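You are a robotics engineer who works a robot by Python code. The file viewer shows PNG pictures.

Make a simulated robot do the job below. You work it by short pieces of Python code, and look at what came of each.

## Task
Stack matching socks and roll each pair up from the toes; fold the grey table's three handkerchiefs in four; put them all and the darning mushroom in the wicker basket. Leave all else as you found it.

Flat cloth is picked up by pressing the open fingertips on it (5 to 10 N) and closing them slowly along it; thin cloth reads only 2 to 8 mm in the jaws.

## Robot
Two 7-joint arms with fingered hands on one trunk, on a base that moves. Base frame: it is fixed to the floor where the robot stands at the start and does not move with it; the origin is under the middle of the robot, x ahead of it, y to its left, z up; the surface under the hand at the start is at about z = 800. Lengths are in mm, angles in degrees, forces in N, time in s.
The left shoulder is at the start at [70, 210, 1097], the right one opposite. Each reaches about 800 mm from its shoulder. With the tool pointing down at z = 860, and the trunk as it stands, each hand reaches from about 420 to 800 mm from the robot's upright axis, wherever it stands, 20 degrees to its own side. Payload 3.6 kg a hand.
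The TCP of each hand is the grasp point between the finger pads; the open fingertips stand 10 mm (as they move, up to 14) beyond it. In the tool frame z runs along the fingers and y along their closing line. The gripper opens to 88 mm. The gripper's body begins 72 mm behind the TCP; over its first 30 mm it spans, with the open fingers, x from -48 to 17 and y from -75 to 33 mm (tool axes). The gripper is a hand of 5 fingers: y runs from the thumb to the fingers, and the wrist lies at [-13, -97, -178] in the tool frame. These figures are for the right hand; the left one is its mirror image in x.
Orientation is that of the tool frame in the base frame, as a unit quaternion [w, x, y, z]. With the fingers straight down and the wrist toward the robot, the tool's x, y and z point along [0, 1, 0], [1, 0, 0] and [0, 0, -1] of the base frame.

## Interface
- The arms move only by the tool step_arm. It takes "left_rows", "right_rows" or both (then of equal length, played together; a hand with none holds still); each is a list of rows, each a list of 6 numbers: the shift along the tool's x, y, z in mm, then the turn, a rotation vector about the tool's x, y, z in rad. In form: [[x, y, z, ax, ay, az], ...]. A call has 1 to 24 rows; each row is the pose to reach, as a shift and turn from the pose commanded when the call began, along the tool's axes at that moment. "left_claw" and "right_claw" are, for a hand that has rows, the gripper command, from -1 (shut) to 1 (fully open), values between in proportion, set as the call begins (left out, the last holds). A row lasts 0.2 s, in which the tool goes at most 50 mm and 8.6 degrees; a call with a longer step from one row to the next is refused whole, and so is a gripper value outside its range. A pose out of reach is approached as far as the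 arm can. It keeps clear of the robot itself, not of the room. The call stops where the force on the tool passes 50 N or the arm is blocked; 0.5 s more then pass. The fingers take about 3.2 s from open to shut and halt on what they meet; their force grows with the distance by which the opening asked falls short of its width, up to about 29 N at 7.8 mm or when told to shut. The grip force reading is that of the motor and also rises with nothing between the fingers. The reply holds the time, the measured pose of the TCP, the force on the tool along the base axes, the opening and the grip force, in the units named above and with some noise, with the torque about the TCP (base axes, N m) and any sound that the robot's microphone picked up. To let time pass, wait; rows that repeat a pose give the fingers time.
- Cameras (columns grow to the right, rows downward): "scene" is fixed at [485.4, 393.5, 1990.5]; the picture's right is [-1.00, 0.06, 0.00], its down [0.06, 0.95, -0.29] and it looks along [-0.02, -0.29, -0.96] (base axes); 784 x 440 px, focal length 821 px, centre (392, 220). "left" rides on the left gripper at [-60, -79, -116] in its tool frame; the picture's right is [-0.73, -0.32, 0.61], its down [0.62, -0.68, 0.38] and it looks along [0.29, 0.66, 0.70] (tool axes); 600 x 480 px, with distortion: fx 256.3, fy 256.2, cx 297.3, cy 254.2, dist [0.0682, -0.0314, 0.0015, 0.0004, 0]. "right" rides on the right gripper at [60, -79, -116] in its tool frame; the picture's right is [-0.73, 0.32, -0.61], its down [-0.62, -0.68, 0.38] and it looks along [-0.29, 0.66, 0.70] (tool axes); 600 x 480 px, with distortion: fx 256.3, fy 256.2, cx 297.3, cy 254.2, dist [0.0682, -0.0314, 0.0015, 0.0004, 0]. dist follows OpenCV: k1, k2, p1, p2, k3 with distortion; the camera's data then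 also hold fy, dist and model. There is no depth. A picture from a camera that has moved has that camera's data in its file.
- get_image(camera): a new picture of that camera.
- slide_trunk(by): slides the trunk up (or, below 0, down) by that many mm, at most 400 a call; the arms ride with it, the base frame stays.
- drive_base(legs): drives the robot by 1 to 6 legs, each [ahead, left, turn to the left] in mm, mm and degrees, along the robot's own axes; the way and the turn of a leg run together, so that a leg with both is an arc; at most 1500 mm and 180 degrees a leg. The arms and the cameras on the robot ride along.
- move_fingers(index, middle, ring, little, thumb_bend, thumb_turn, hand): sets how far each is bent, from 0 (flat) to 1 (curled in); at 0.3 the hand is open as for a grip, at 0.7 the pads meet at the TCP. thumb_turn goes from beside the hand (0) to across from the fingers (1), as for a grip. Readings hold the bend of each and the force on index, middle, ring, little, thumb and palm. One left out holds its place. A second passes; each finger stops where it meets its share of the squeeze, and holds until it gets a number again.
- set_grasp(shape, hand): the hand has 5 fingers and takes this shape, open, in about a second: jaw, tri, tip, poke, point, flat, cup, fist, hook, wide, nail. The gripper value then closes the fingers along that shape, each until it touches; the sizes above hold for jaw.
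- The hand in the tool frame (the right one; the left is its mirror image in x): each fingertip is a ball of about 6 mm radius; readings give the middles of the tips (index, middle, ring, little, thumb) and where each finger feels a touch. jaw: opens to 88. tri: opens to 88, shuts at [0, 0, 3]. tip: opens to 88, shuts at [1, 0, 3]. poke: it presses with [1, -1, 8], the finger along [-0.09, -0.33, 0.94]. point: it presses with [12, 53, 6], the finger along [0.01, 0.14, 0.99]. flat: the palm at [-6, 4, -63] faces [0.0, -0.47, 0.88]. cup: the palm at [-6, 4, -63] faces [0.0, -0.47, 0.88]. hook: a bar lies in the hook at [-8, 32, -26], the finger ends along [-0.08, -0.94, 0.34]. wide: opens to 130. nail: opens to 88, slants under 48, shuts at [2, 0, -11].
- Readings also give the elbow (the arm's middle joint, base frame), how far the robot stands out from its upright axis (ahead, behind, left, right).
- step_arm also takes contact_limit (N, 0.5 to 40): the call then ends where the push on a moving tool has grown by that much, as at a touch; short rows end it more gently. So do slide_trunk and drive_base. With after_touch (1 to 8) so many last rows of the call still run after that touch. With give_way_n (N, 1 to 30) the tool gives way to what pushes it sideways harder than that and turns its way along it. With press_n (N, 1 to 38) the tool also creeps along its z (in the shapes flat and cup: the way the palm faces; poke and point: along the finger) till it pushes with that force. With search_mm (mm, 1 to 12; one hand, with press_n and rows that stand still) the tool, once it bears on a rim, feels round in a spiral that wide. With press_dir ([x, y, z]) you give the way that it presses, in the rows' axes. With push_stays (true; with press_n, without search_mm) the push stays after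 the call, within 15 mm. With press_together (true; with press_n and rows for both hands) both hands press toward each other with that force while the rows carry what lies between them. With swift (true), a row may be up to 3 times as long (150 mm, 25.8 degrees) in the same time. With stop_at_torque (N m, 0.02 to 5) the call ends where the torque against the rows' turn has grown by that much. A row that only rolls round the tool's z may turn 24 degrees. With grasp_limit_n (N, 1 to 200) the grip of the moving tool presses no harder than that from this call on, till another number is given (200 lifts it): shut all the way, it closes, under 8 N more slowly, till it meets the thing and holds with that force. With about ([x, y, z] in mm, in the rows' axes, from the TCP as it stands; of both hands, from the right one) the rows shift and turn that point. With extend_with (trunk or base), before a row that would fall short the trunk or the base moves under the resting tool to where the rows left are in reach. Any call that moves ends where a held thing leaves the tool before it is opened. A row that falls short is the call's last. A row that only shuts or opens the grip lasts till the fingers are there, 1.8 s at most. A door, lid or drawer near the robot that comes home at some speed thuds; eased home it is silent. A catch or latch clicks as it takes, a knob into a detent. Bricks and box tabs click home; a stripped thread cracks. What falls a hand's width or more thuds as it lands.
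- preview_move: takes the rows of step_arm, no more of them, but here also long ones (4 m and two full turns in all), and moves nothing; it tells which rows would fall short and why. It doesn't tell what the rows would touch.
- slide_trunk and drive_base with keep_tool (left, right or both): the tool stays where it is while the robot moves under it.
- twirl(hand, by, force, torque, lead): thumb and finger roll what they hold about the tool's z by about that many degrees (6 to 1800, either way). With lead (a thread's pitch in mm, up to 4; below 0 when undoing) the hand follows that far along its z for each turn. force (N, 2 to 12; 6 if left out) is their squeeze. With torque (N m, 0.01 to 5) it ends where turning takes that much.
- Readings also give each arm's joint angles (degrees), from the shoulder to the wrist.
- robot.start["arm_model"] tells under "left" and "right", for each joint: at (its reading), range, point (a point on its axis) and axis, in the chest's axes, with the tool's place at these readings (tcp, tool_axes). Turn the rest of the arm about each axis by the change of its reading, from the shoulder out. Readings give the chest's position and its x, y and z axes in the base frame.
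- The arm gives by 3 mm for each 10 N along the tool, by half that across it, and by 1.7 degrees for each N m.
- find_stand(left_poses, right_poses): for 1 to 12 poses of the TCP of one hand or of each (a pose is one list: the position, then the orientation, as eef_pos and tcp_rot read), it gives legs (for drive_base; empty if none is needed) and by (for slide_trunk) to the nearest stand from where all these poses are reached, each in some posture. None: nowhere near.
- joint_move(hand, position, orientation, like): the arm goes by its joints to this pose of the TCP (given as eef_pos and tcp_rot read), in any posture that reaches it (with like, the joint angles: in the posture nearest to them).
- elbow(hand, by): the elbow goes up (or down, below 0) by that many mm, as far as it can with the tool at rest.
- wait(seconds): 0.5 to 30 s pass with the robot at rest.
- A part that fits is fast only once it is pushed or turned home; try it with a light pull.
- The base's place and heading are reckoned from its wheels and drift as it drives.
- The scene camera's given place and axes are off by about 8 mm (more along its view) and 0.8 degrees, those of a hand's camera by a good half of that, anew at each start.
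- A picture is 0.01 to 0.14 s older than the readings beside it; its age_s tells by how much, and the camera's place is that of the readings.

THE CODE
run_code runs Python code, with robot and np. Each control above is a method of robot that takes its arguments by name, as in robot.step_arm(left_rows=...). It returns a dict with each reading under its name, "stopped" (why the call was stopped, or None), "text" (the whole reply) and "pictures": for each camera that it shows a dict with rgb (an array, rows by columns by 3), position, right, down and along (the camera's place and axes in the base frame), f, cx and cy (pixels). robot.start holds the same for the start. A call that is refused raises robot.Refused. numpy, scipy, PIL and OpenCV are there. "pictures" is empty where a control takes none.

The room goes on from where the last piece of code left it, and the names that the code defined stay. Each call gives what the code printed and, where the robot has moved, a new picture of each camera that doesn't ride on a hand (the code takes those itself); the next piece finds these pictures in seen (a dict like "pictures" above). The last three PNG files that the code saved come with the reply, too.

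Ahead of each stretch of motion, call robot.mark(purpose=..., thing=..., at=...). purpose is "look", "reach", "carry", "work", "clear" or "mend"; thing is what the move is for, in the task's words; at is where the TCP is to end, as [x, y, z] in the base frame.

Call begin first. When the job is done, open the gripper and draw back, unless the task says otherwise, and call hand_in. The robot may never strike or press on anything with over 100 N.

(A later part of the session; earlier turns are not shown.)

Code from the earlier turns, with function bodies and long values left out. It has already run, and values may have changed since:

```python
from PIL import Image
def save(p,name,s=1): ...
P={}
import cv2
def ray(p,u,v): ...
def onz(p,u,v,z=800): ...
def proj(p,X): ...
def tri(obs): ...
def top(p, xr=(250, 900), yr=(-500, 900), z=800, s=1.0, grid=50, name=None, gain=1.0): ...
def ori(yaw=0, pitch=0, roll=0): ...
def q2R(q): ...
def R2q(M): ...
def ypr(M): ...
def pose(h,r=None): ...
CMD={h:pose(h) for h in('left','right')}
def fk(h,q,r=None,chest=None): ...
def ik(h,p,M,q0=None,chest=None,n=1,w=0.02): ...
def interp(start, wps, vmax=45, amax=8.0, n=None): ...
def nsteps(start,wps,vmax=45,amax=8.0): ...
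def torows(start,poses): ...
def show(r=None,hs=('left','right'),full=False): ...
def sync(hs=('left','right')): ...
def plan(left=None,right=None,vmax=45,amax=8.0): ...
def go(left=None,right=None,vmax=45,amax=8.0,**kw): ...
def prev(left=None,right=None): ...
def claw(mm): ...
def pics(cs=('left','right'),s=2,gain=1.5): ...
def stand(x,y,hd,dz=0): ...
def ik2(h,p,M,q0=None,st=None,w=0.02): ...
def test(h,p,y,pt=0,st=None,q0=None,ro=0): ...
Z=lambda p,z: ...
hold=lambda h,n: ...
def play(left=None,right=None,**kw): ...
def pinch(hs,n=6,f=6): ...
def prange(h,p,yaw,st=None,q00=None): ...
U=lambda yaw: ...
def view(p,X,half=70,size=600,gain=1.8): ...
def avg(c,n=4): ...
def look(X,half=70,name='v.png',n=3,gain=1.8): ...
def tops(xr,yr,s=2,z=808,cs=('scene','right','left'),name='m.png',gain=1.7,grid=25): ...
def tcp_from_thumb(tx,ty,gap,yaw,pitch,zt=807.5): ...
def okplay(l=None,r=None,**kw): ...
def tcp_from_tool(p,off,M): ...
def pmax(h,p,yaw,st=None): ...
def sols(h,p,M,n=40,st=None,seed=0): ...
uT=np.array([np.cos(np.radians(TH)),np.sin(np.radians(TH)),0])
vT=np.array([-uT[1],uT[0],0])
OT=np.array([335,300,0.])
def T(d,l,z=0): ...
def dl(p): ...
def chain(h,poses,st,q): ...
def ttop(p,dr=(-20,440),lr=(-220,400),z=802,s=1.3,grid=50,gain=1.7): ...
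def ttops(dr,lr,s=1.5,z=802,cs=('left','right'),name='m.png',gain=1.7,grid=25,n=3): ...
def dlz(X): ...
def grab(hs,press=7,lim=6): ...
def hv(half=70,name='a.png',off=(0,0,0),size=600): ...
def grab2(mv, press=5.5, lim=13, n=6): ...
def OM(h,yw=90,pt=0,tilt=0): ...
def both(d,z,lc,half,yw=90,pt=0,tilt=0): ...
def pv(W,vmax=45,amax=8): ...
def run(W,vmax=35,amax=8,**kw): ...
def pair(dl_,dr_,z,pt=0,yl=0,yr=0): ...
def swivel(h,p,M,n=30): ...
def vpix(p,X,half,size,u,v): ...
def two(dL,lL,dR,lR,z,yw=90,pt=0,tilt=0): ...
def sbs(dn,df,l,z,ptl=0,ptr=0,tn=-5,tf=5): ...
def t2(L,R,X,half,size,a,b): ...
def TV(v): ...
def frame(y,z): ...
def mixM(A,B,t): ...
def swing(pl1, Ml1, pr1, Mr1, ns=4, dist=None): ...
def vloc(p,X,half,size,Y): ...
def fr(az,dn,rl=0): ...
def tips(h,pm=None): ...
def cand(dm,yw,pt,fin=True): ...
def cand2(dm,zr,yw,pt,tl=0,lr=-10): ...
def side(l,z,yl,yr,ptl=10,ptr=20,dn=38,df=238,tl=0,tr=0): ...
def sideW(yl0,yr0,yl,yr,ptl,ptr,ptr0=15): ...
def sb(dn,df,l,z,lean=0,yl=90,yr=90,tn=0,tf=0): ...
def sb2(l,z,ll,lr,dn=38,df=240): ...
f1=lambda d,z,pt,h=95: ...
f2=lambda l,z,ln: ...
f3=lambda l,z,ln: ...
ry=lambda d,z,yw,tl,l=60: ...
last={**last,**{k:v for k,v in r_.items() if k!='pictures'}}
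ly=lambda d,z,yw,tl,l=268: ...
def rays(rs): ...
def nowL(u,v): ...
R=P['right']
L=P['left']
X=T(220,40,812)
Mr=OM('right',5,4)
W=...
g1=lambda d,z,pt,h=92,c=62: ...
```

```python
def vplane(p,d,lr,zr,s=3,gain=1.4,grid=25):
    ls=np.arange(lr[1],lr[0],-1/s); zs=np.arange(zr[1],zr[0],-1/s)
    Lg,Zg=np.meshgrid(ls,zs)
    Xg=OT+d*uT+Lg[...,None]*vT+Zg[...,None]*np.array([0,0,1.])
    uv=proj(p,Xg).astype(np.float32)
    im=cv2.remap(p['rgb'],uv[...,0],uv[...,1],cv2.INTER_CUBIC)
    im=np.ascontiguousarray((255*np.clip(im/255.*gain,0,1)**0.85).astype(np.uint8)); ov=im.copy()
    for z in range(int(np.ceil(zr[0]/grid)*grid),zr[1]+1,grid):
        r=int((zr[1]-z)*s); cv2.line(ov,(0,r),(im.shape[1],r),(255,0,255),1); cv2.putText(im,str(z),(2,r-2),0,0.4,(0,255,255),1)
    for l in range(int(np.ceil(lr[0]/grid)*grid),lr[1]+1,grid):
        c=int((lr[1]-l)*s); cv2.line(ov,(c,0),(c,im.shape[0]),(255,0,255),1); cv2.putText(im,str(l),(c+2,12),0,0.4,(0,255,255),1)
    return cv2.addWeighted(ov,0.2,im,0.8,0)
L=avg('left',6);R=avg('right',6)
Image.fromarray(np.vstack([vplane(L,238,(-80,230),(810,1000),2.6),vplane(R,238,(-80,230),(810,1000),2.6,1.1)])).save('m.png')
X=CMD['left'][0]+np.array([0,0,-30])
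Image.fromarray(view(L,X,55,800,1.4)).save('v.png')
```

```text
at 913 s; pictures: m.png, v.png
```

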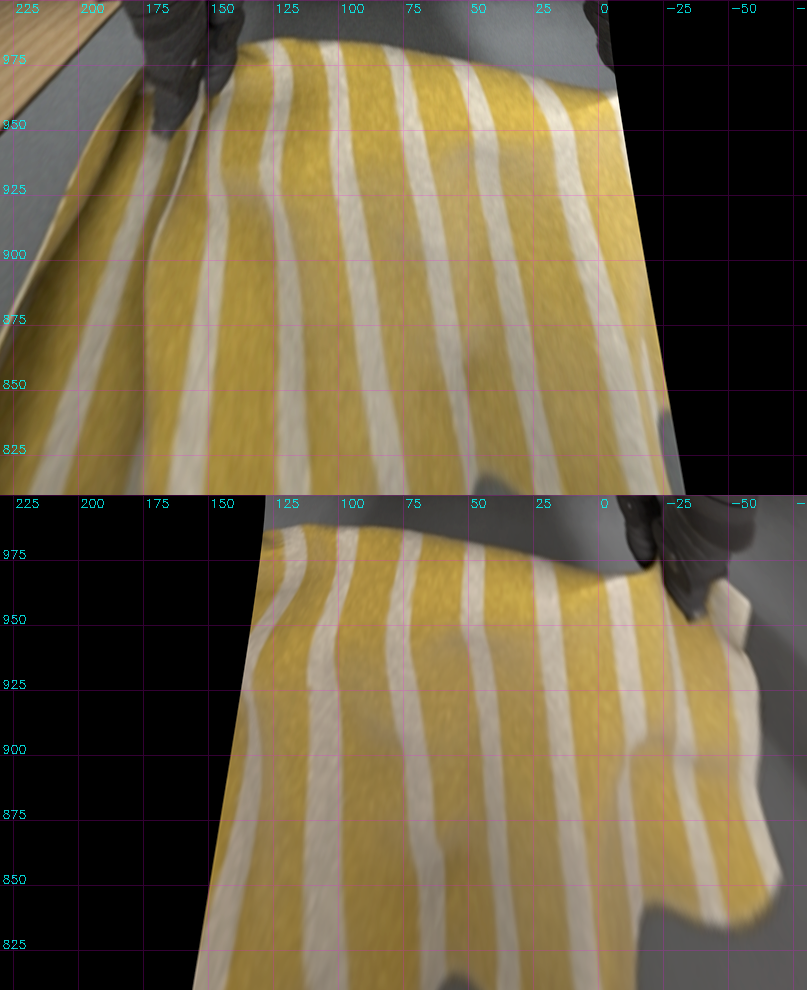

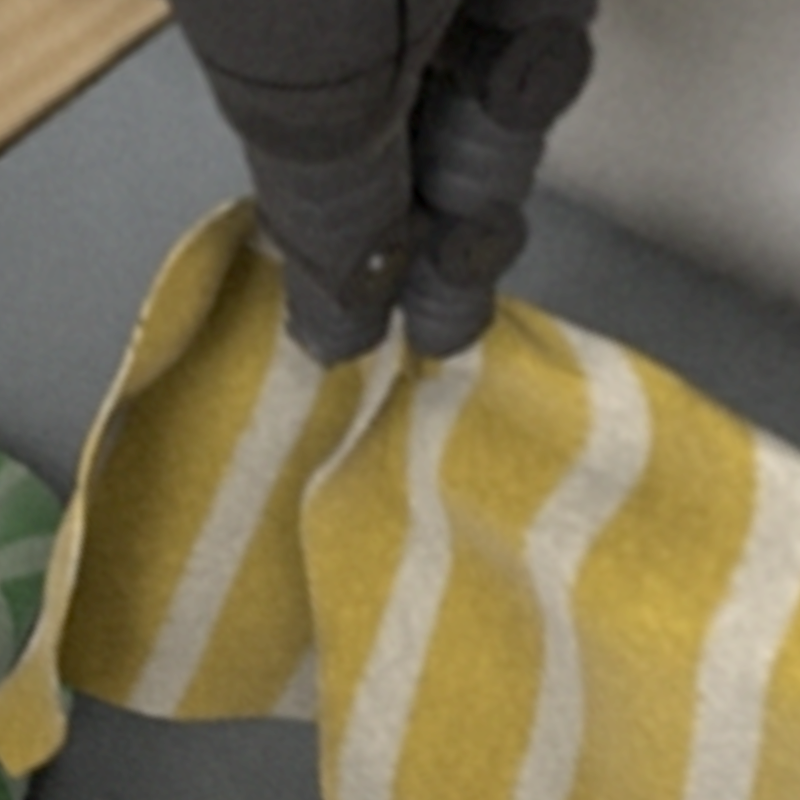

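```python
robot.mark(purpose='mend',thing='yellow handkerchief',at=T(250,155,818).tolist())
run([g1(100,962,8,92),g1(104,938,12,93),g1(150,908,16,93),g1(200,862,21,93),g1(239,827,25,93),g1(250,818,26,93)],vmax=27); show()
rows=[g1(250,818,26,93),g1(251,819,25,93),g1(254,820,23,93),g1(258,824,20,93),g1(259,834,18,93),g1(256,850,15,93),g1(248,872,10,93)]
okplay([w[0] for w in rows],[w[1] for w in rows],lc=claw(30),rc=claw(30)); show()
ttops((60,320),(-100,230),s=2.3,z=805,gain=1.6)
```

```text
t 916.8 stopped None
  left [559.3 490.3 817.2] ypr [ 8.3 26.3  0. ] F [-1.3, -0.1, 0.1] gap 0.0 gf 8.9 ff [0.2, 0.0, 0.0, 0.1, 0.0, 0.0] q [84, 22, -120, 71, 86, -52, 55]
  right [586.3 306.7 817.9] ypr [ 8.4 26.1  0.4] F [-0.3, 0.6, 0.5] gap 0.0 gf 8.8 ff [0.1, 0.0, 0.1, 0.1, 0.0, 0.0] q [82, 16, -116, 67, 83, -55, 59]
t 918.8 stopped None
  left [557.5 489.8 872.4] ypr [ 8.7  9.4 -0.1] F [-0.1, 0.7, -0.4] gap 30.8 gf 0.1 ff [0.0, 0.0, 0.1, 0.0, 0.0, 0.0] q [94, 29, -124, 94, 59, -49, 83]
  right [585.1 305.1 872.4] ypr [ 8.5  9.9 -0.2] F [0.7, -0.5, 0.3] gap 30.0 gf 0.1 ff [0.1, 0.1, 0.0, 0.1, 0.1, 0.0] q [92, 22, -120, 90, 60, -54, 85]
at 919 s; pictures: scene, m.png
```

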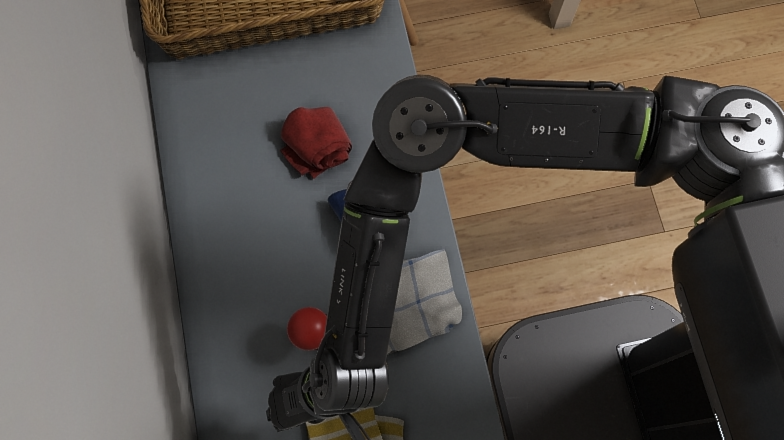

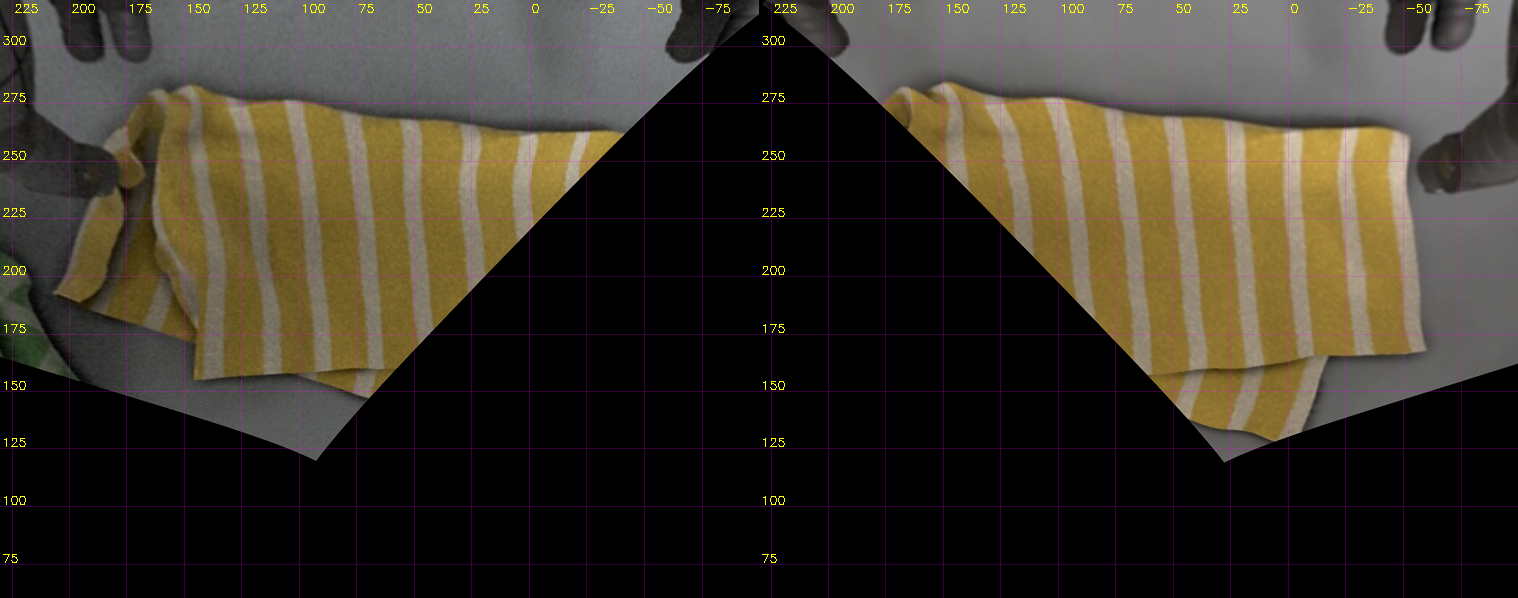

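```python
robot.mark(purpose='mend',thing='yellow handkerchief',at=T(178,129,812).tolist())
run([pair((182,130),(192,-41),850,0,3,3),pair((178,129),(188,-41),814,0,3,3)],vmax=30,lc=claw(26),rc=claw(26))
grab2({'left':tuple(TV((8,0,0))),'right':(0,0,0)},press=6,lim=11.5,n=3); show()
run([pair((186,129),(188,-41),826,0,3,3),pair((192,130),(192,-41),865,0,1,1)],vmax=20,grasp_limit_n=9); show()
hv(75,off=(0,0,-25),size=720)
```

```text
[('left', 810.3, 4.5), ('right', 810.7, 5.3)]
t 923.0 stopped None
  left [500.  454.  810.9] ypr [11.3  0.3  0. ] F [-1.1, -0.2, 5.6] gap 0.0 gf 12.1 ff [0.1, 0.1, 0.1, 0.0, 0.0, 0.0] q [84, 27, -126, 104, 29, -61, 112]
  right [527.  287.3 811.2] ypr [11.4 -0.2 -0. ] F [0.6, -0.3, 4.5] gap 0.0 gf 11.5 ff [0.0, 0.0, 0.0, 0.0, 0.0, 0.0] q [83, 26, -125, 104, 27, -58, 108]
t 924.5 stopped None
  left [504.9 457.  865. ] ypr [ 9.3 -0.1 -0.1] F [-0.8, -0.1, -0.7] gap 0.0 gf 8.8 ff [0.1, 0.0, 0.0, 0.0, 0.0, 0.1] q [91, 30, -125, 111, 34, -62, 107]
  right [531.  287.8 865.4] ypr [ 9.2 -0.   0.2] F [0.1, 0.5, 0.3] gap 0.0 gf 9.3 ff [0.0, 0.1, 0.0, 0.1, 0.0, 0.0] q [90, 28, -123, 110, 35, -62, 106]
at 925 s; pictures: scene, a.png
```

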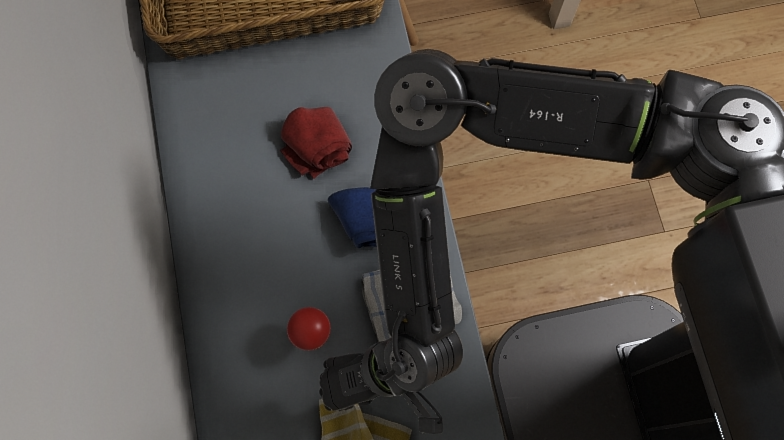

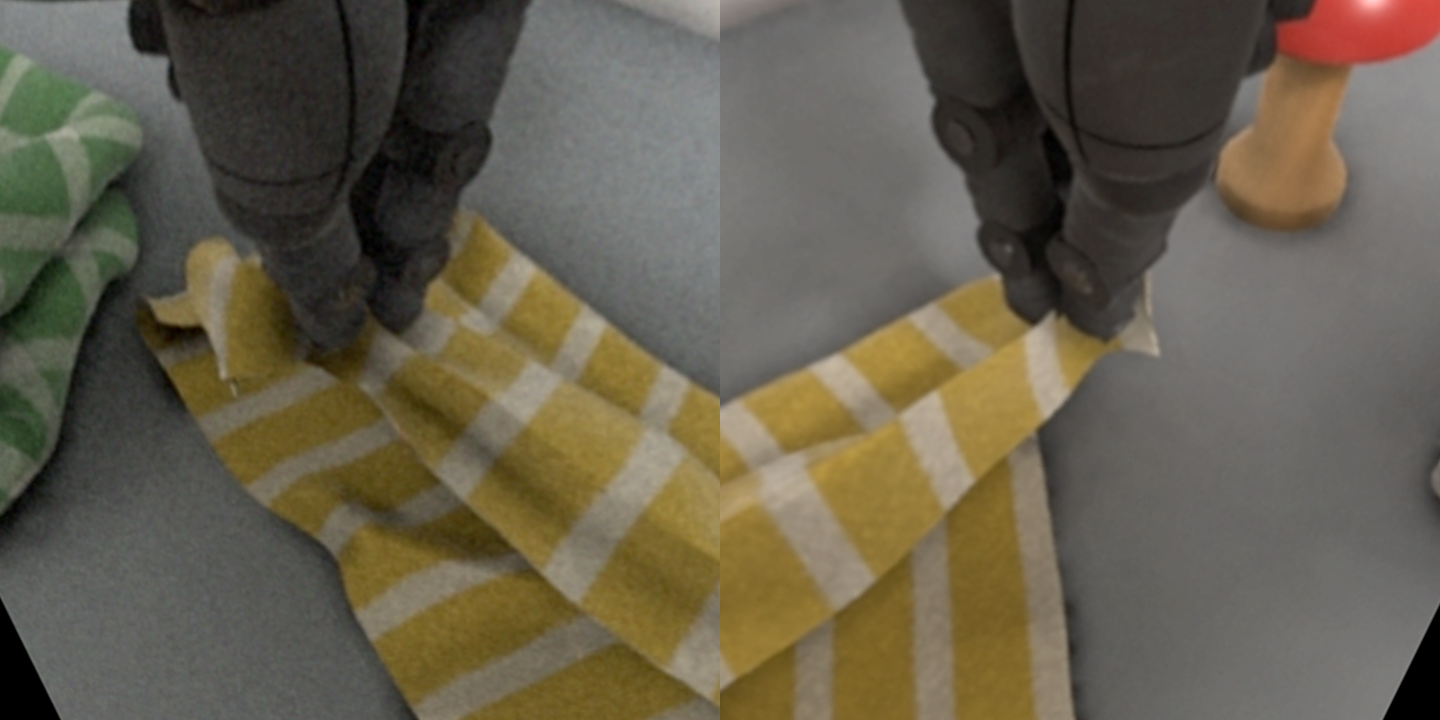

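```python
g2=lambda d,z,pt,h=86,c=46: pair((d,c+h),(d,c-h),z,pt,0,0)
Wl=[g2(225,955,3),g2(258,1048,5,87,48)]
Ws=[g2(256,1015,4,87.5,48),g2(208,975,0,87.5,48),g2(130,899,-6,87.5,48),g2(62,831,-11,87.5,48),g2(48,819,-12,87.5,48)]
print(pv(Wl+Ws))
robot.mark(purpose='mend',thing='yellow handkerchief',at=T(48,135,819).tolist())
run(Wl,vmax=28); show()
hv(150,off=(0,0,-110),size=750)
```

```text
['left hand would fall short: row 15, 16 (row 15: joint 3, 6 at its end (1 is at the shoulder); short by 22.0 mm and 3.0 degrees; another posture of the arm reaches the las', 'right hand would fall short: row 15, 16 (row 15: joint 3, 6 at its end (1 is at the shoulder); short by 29.0 mm and 2.0 degrees; another posture of the arm reaches the la']
t 926.8 stopped None
  left [ 571.3  471.  1048. ] ypr [8.4 5.3 0.3] F [-0.7, 0.3, -0.6] gap 0.0 gf 8.6 ff [0.0, 0.0, 0.1, 0.0, 0.0, 0.0] q [112, 32, -115, 101, 74, -62, 75]
  right [ 596.6  299.3 1047.8] ypr [ 8.3  5.2 -0.4] F [0.5, 0.1, 0.1] gap 0.0 gf 8.8 ff [0.0, 0.1, 0.0, 0.0, 0.0, 0.0] q [110, 28, -112, 99, 73, -65, 77]
at 928 s; pictures: scene, a.png
```

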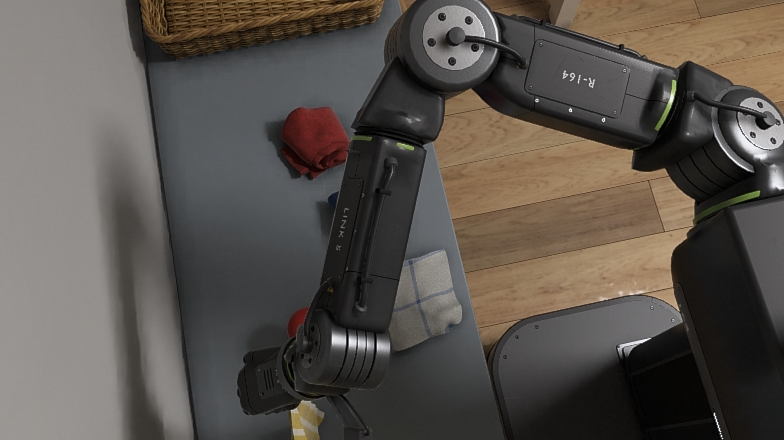

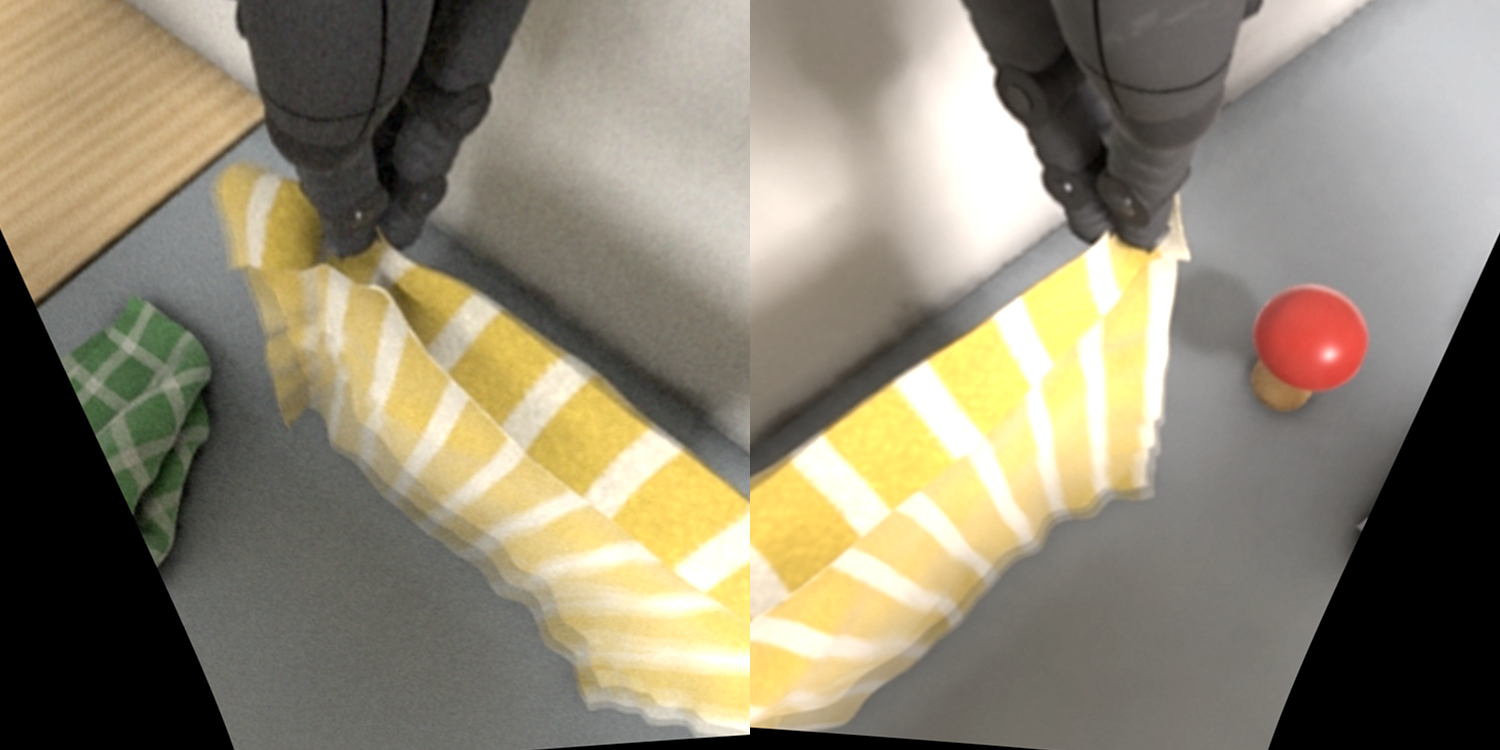

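```python
g3=lambda d,z,pt,yw=0,h=87.5,c=48: pair((d,c+h),(d,c-h),z,pt,-yw,yw)
best=None
for pt,yw in((-6,0),(-3,0),(0,0),(-6,12),(0,12),(4,0)):
    Ws=[g3(258,1015,4),g3(210,975,2),g3(130,899,0,yw/2),g3(66,842,pt,yw),g3(50,831,pt,yw),g3(54,819,pt,yw)]
    t=pv(Ws); print(pt,yw,t)
    if best is None and t==['every row is in reach']: best=(pt,yw,Ws)
pt,yw,Ws=best
run(Ws,vmax=27); show()
hv(70,off=(0,0,-10),size=720)
ttops((-10,300),(-100,230),s=2.3,z=804,gain=1.6)
```

```text
-6 0 ['right hand would fall short: row 9, 10 (row 9: joint 3, 6 at its end (1 is at the shoulder); short by 11.0 mm and 0.0 degrees; another posture of the arm reaches the last']
-3 0 ['every row is in reach']
0 0 ['every row is in reach']
-6 12 ['every row is in reach']
0 12 ['every row is in reach']
4 0 ['every row is in reach']
t 934.1 stopped None
  left [369.5 441.7 817.7] ypr [ 8.4 -3.  -0.3] F [-0.6, 0.1, 0.5] gap 0.0 gf 9.2 ff [0.0, 0.0, 0.0, 0.1, 0.1, 0.0] q [89, 21, -144, 130, 14, -80, 138]
  right [393.5 269.8 818.3] ypr [ 8.3 -2.9  0.2] F [0.6, 0.4, 1.3] gap 0.0 gf 9.5 ff [0.0, 0.1, 0.0, 0.0, 0.0, 0.1] q [90, 14, -144, 128, 19, -80, 143]
at 934 s; pictures: scene, a.png, m.png
```

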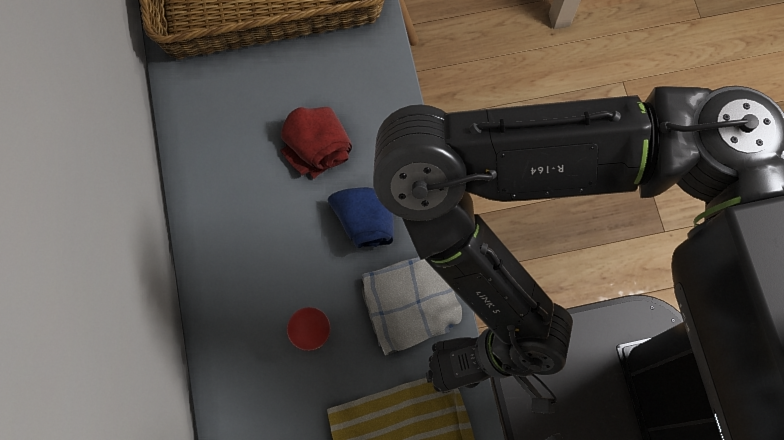

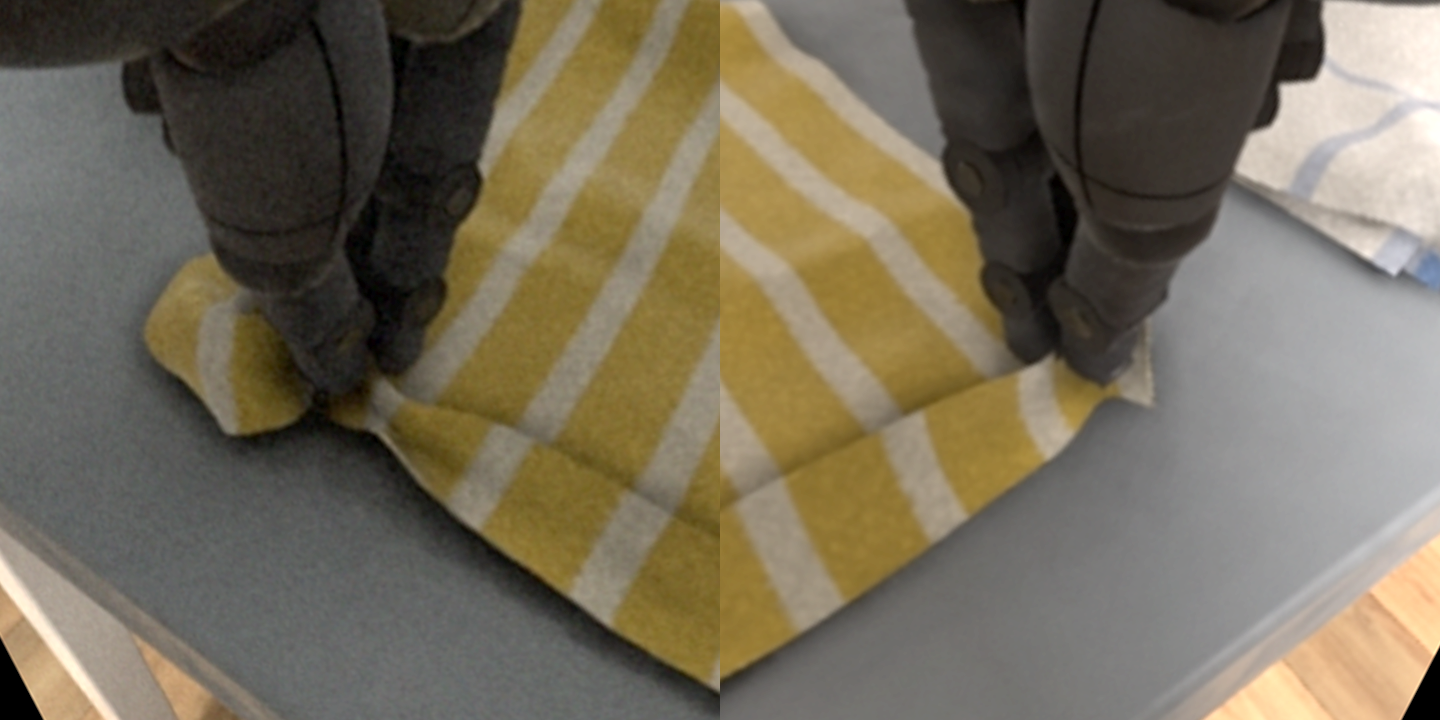

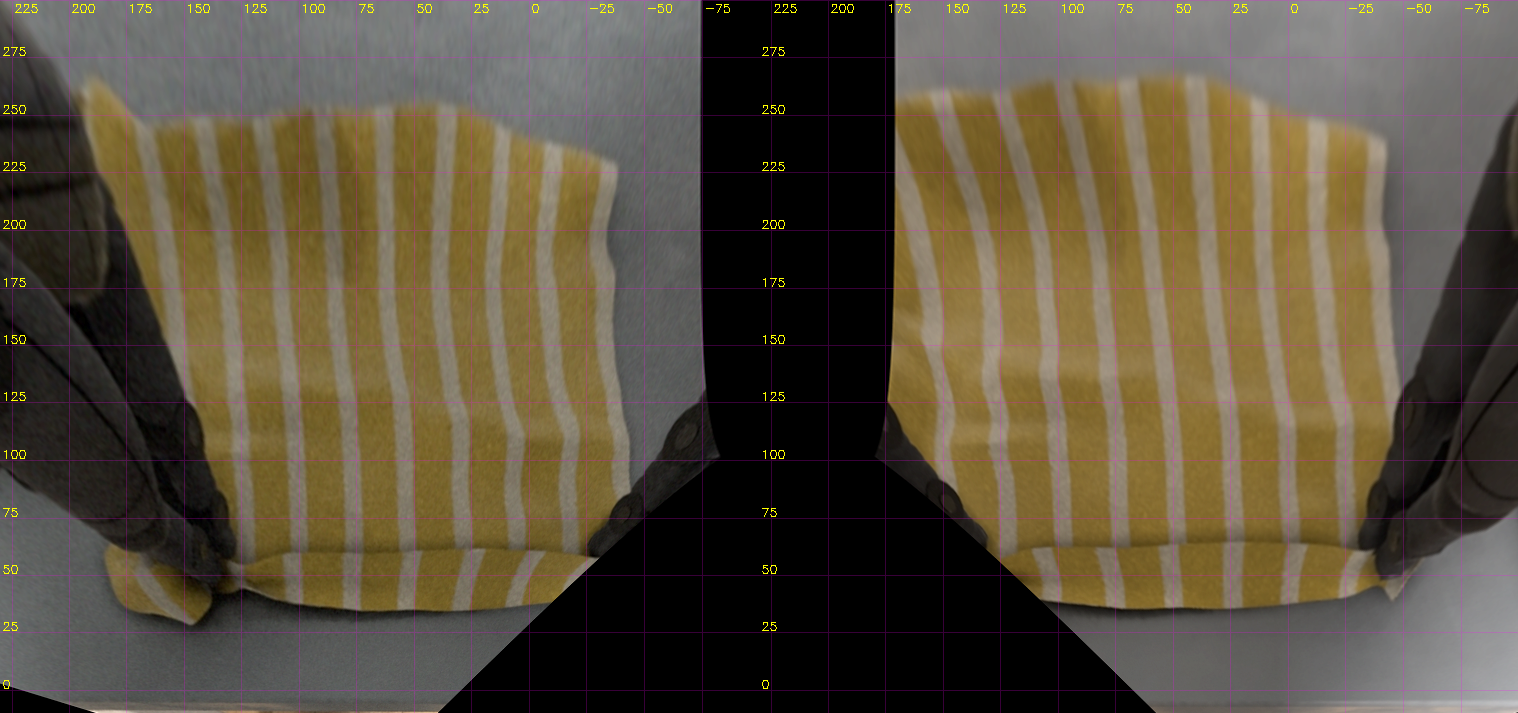

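```python
rows=[g3(54,818,-3),g3(51,818,-2),g3(47,819,0),g3(45,823,2),g3(45,835,3),g3(48,858,4),g3(56,880,4)]
okplay([w[0] for w in rows],[w[1] for w in rows],lc=claw(28),rc=claw(28)); show()
ttops((-10,300),(-100,230),s=2.3,z=804,gain=1.6)
hv(90,off=(0,0,-60),size=720)
```

```text
t 936.1 stopped None
  left [370.1 441.5 880.7] ypr [8.5 3.7 0.3] F [-0.8, 0.3, 0.0] gap 27.7 gf 0.1 ff [0.0, 0.0, 0.0, 0.0, 0.0, 0.1] q [102, 25, -139, 137, 31, -72, 131]
  right [396.2 269.2 880.3] ypr [8.5 3.6 0.2] F [0.5, -0.2, 0.1] gap 27.0 gf 0.0 ff [0.1, 0.0, 0.0, 0.0, 0.0, 0.0] q [103, 18, -139, 135, 34, -72, 136]
at 936 s; pictures: scene, m.png, a.png
```

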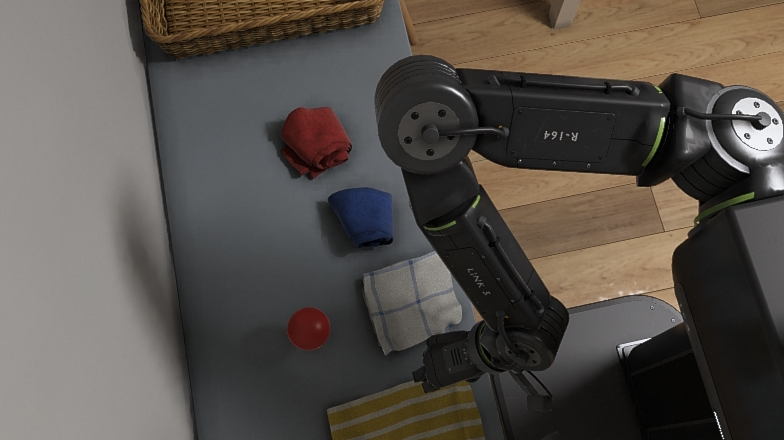

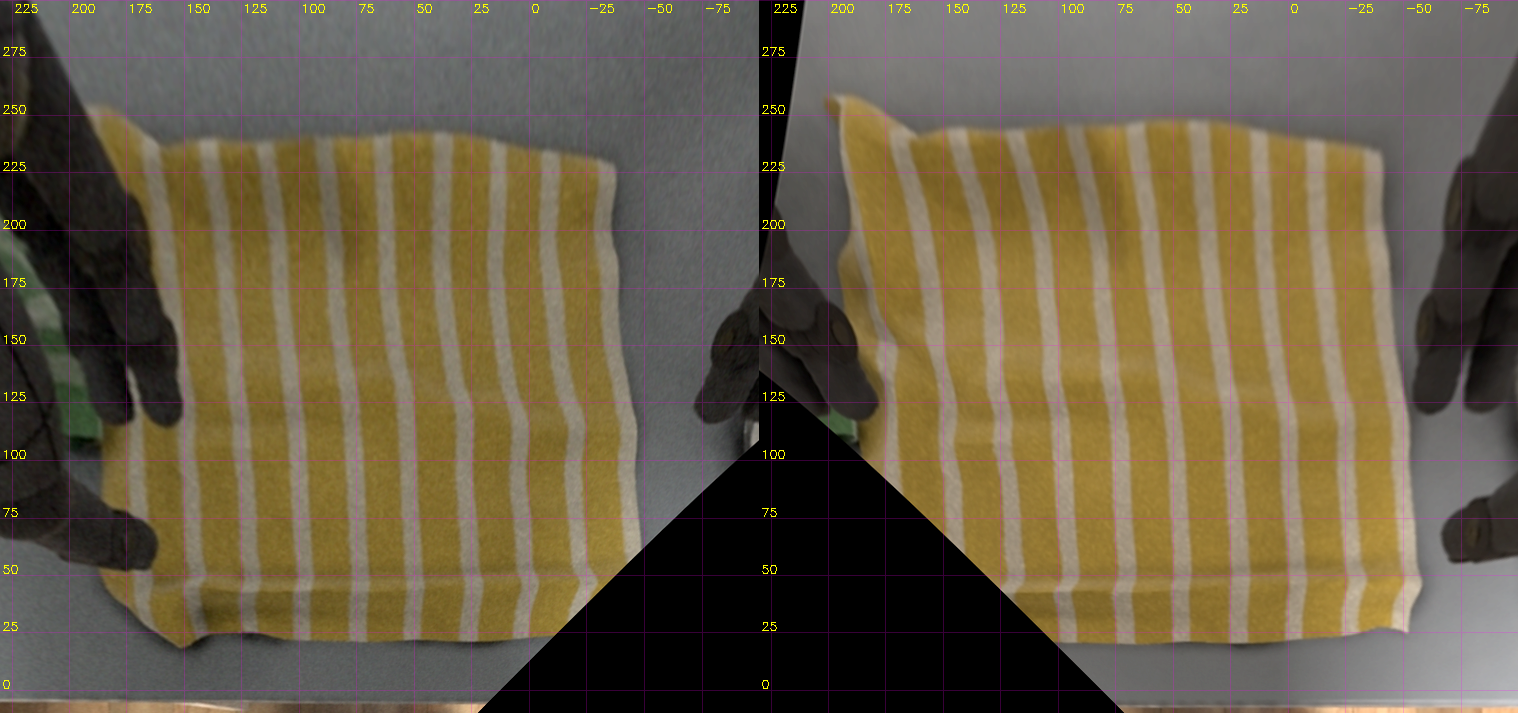

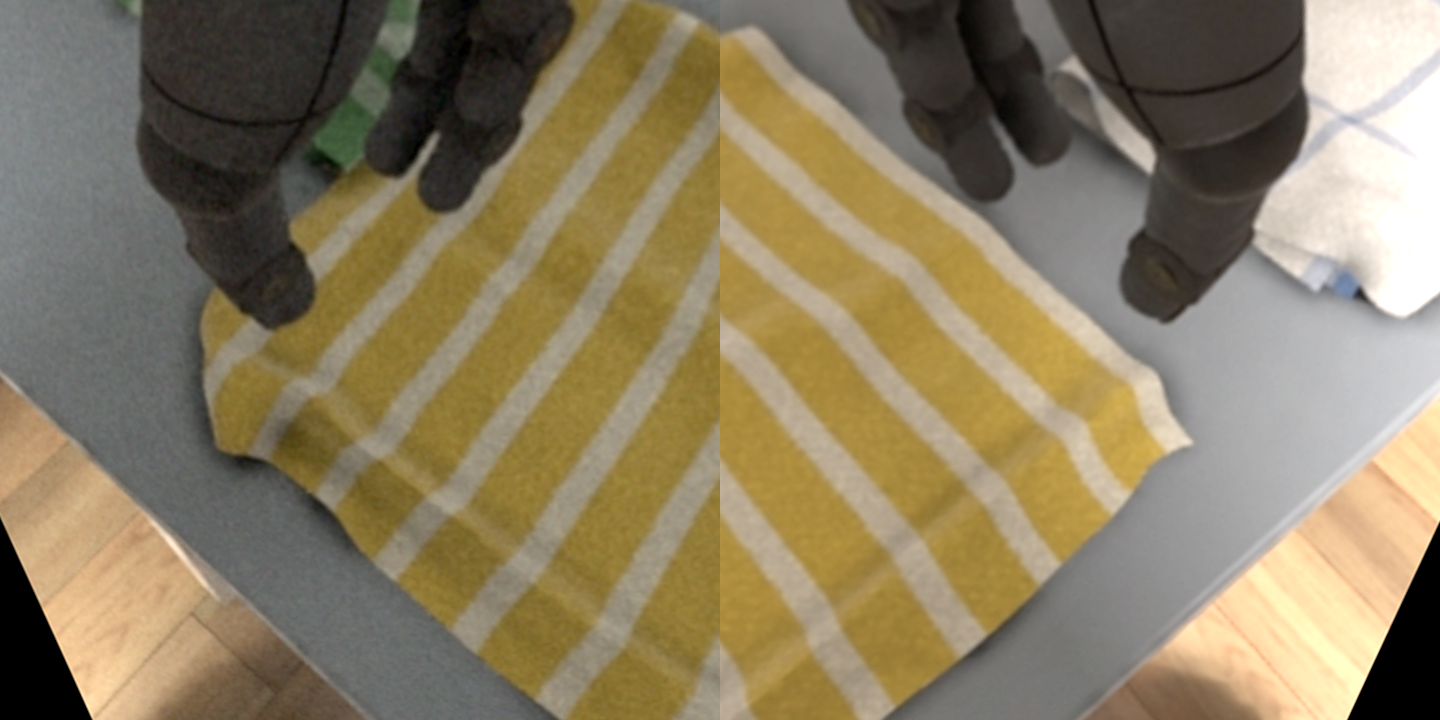

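```python
robot.mark(purpose='reach',thing='yellow handkerchief',at=T(135,168,812).tolist())
run([pair((135,166),(135,-27),872,0)],vmax=35); show()
ttops((60,300),(-80,230),s=2.45,z=804,gain=1.6)
L=P['left'];R=P['right'];S=avg('scene',5)
Image.fromarray(np.hstack([view(L,T(235,165,806),60,520,1.8),view(R,T(235,-10,806),60,520,1.5),view(S,T(235,-10,806),60,520,1.9)])).save('v.png')
```

```text
t 937.3 stopped None
  left [444.2 484.5 871.2] ypr [ 8.4  0.2 -0.1] F [-0.7, 0.2, 0.0] gap 27.7 gf 0.1 ff [0.0, 0.0, 0.0, 0.0, 0.0, 0.0] q [95, 38, -131, 125, 28, -65, 113]
  right [472.9 292.4 871.7] ypr [ 8.5  0.3 -0.1] F [0.3, 0.2, 0.7] gap 27.0 gf 0.1 ff [0.0, 0.1, 0.1, 0.1, 0.0, 0.0] q [98, 21, -133, 120, 35, -67, 123]
at 937 s; pictures: scene, m.png, v.png
```

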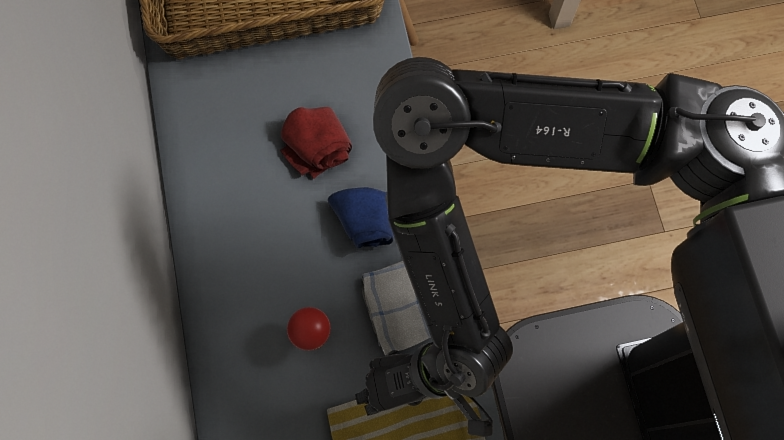

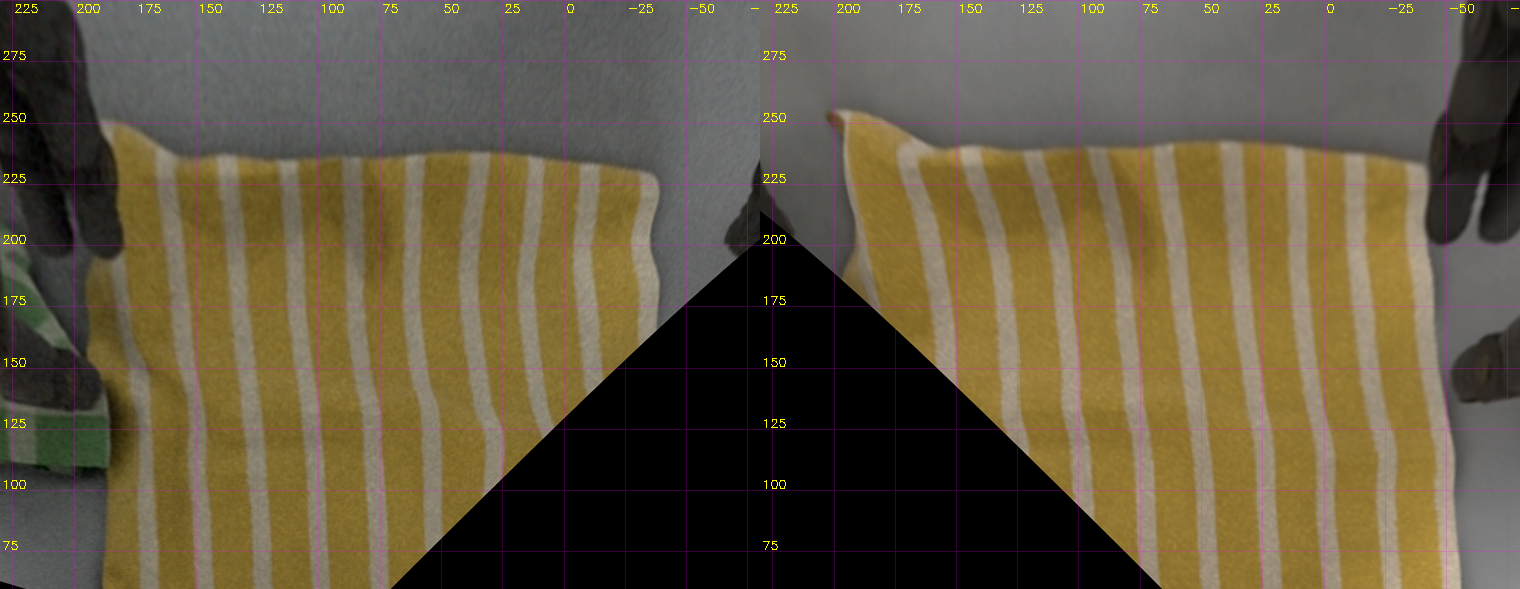

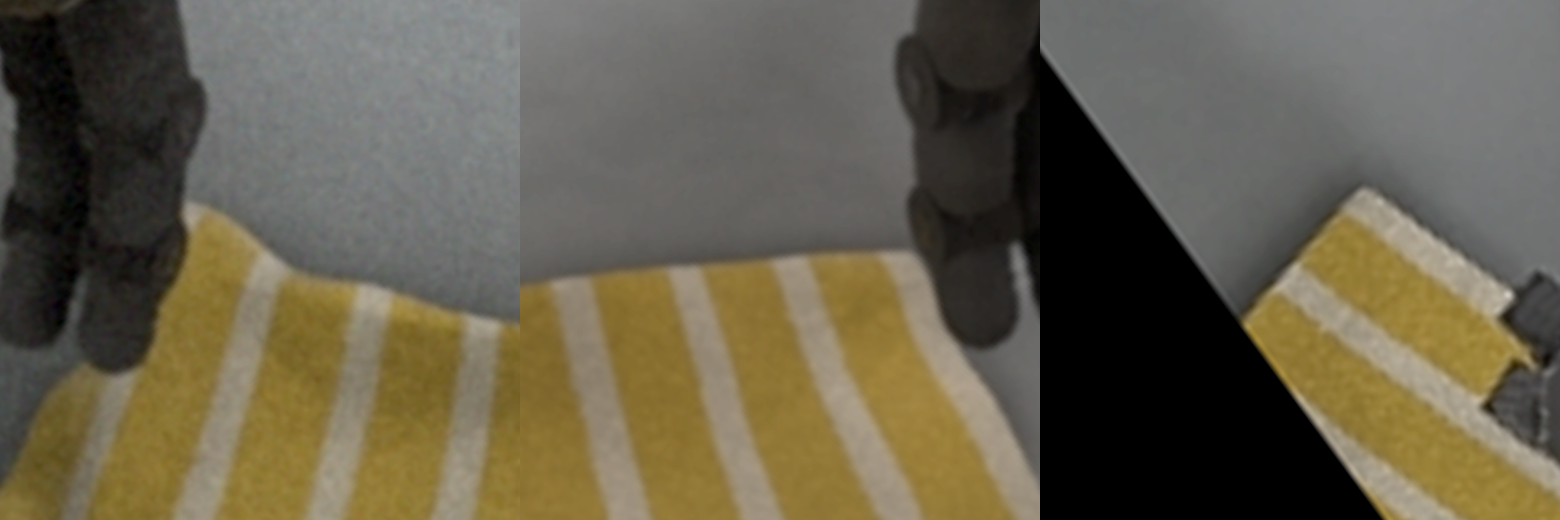

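```python
run([pair((134,169),(137.5,-27),840,0,2,2),pair((134,169),(137.5,-27),813,0,2,2)],vmax=25)
robot.mark(purpose='work',thing='yellow handkerchief',at=T(247,163,818).tolist())
grab2({'left':(0,0,0),'right':(0,0,0)},press=6,lim=11.5,n=3); show()
run([pair((134,169),(137.5,-27),826,0,2,2),pair((132,166),(134,-30),862,2,1,1)],vmax=20,grasp_limit_n=8.5); show()
assert last['left_finger_force']>6 and last['right_finger_force']>6
f1=lambda d,z,pt,h=98,c=56: pair((d,c+h),(d,c-h),z,pt,0,0)
run([f1(122,910,5,98,62),f1(105,960,8)],vmax=25); show()
hv(115,off=(0,0,-60),size=750)
```

```text
[('left', 809.9, 6.2), ('right', 810.5, 4.8)]
t 942.7 stopped None
  left [442.5 485.5 810.7] ypr [10.3  0.  -0.3] F [-1.1, -2.4, 5.8] gap 0.0 gf 10.9 ff [0.0, 0.1, 0.0, 0.0, 0.0, 0.1] q [80, 38, -126, 117, 19, -66, 112]
  right [474.2 294.8 810.8] ypr [10.2 -0.2 -0.1] F [-0.7, 4.0, 6.1] gap 0.0 gf 11.1 ff [0.1, 0.0, 0.0, 0.1, 0.0, 0.0] q [84, 23, -130, 112, 25, -67, 119]
t 943.9 stopped None
  left [441.6 482.1 862.3] ypr [9.2 1.9 0.3] F [0.6, -3.7, -0.8] gap 0.0 gf 8.3 ff [0.0, 0.0, 0.0, 0.0, 0.0, 0.0] q [87, 41, -123, 124, 29, -68, 106]
  right [472.6 290.6 862. ] ypr [9.8 2.  0.1] F [-0.2, 3.9, 0.1] gap 0.0 gf 8.1 ff [0.1, 0.0, 0.0, 0.0, 0.0, 0.1] q [92, 26, -127, 119, 34, -67, 115]
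t 946.0 stopped None
  left [416.7 467.  959. ] ypr [8.5 8.  0.1] F [0.7, -3.1, -0.2] gap 0.0 gf 8.4 ff [0.0, 0.0, 0.1, 0.0, 0.0, 0.0] q [102, 43, -118, 134, 52, -72, 100]
  right [444.7 274.4 960.2] ypr [ 8.  8. -0.] F [-0.3, 3.7, 0.5] gap 0.0 gf 8.9 ff [0.1, 0.1, 0.1, 0.0, 0.1, 0.0] q [107, 32, -121, 131, 56, -70, 108]
at 947 s; pictures: scene, a.png
```

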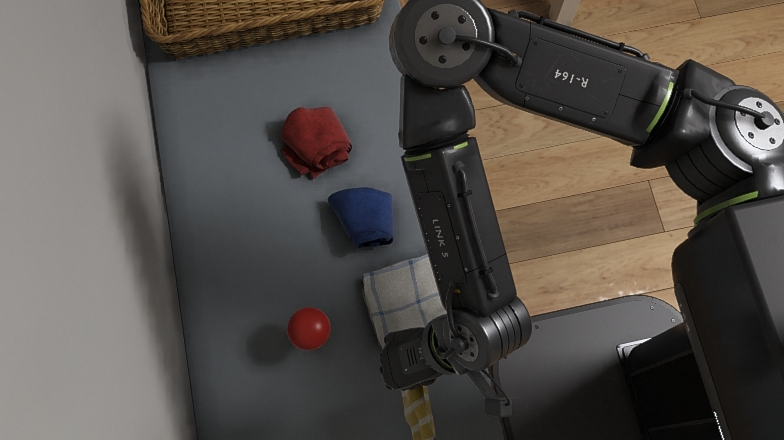

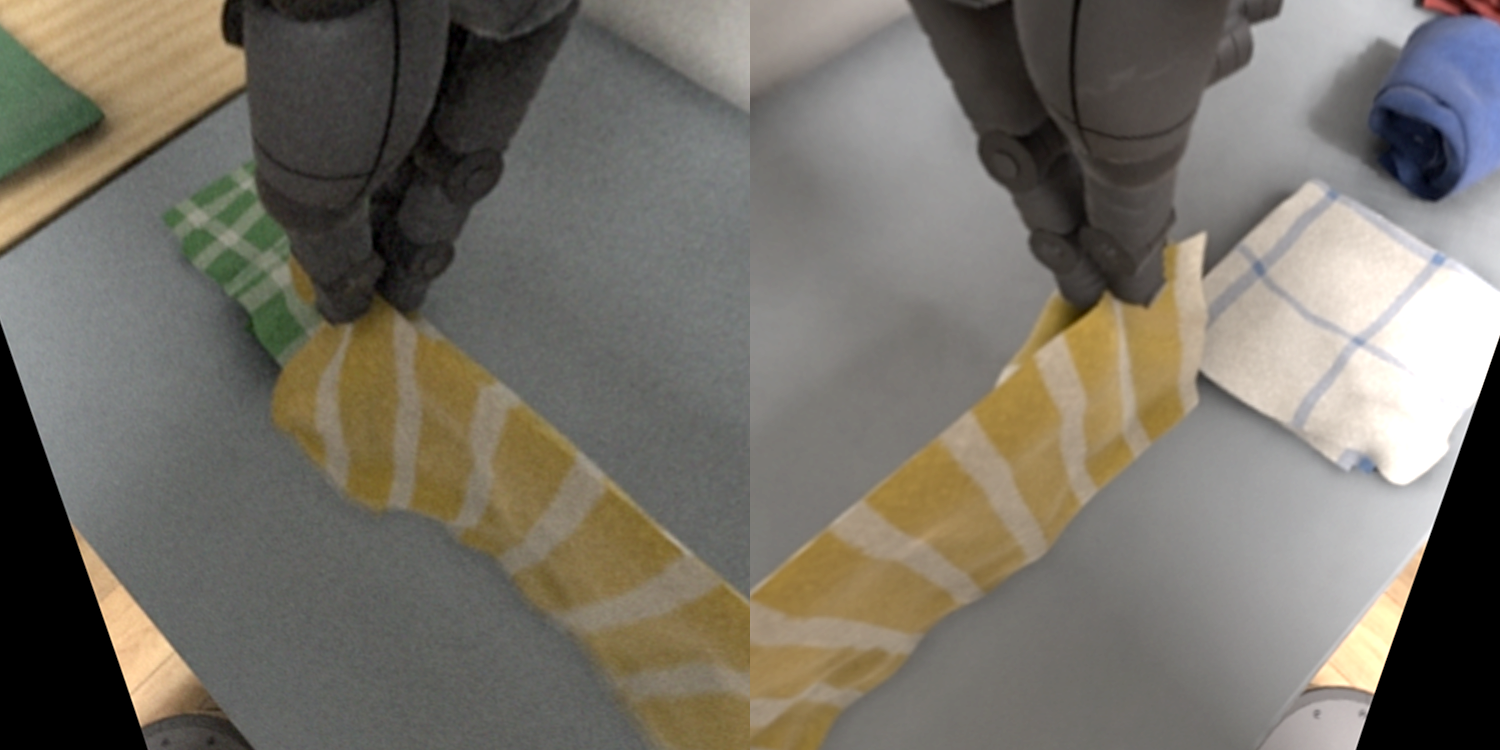

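```python
h=96.3
run([f1(66,945,10,h),f1(70,922,14,h),f1(120,909,18,h),f1(162,895,21,h),f1(205,856,24,h),f1(239,826,26,h),f1(250,818,26,h)],vmax=27); show()
rows=[f1(250,818,26,h),f1(251,819,25,h),f1(253,820,24,h),f1(256,824,22,h),f1(257,834,20,h),f1(255,850,16,h),f1(246,872,10,h)]
robot.mark(purpose='clear',thing='yellow handkerchief',at=rows[-1][0][0].tolist())
okplay([w[0] for w in rows],[w[1] for w in rows],lc=claw(30),rc=claw(30)); show()
ttops((60,320),(-100,230),s=2.3,z=805,gain=1.6)
```

```text
t 950.5 stopped None
  left [560.8 486.9 818.7] ypr [ 8.3 26.   0. ] F [-0.4, -1.7, 0.1] gap 0.0 gf 8.1 ff [0.1, 0.1, 0.0, 0.0, 0.0, 0.0] q [83, 22, -116, 71, 83, -53, 55]
  right [588.8 297.5 818.5] ypr [ 8.5 25.9  0.1] F [-0.3, 1.3, 0.9] gap 0.0 gf 8.4 ff [0.0, 0.1, 0.0, 0.0, 0.0, 0.1] q [84, 16, -118, 68, 85, -53, 58]
t 952.6 stopped None
  left [555.9 487.4 872.2] ypr [ 8.7 10.   0. ] F [-0.2, 0.6, -0.5] gap 30.0 gf 0.1 ff [0.1, 0.0, 0.0, 0.1, 0.0, 0.1] q [92, 30, -121, 94, 58, -51, 82]
  right [584.2 296.6 871.7] ypr [ 8.4 10.  -0.3] F [0.1, 0.0, 0.5] gap 29.3 gf 0.0 ff [0.0, 0.0, 0.0, 0.0, 0.1, 0.1] q [94, 22, -125, 91, 61, -51, 87]
at 953 s; pictures: scene, m.png
```

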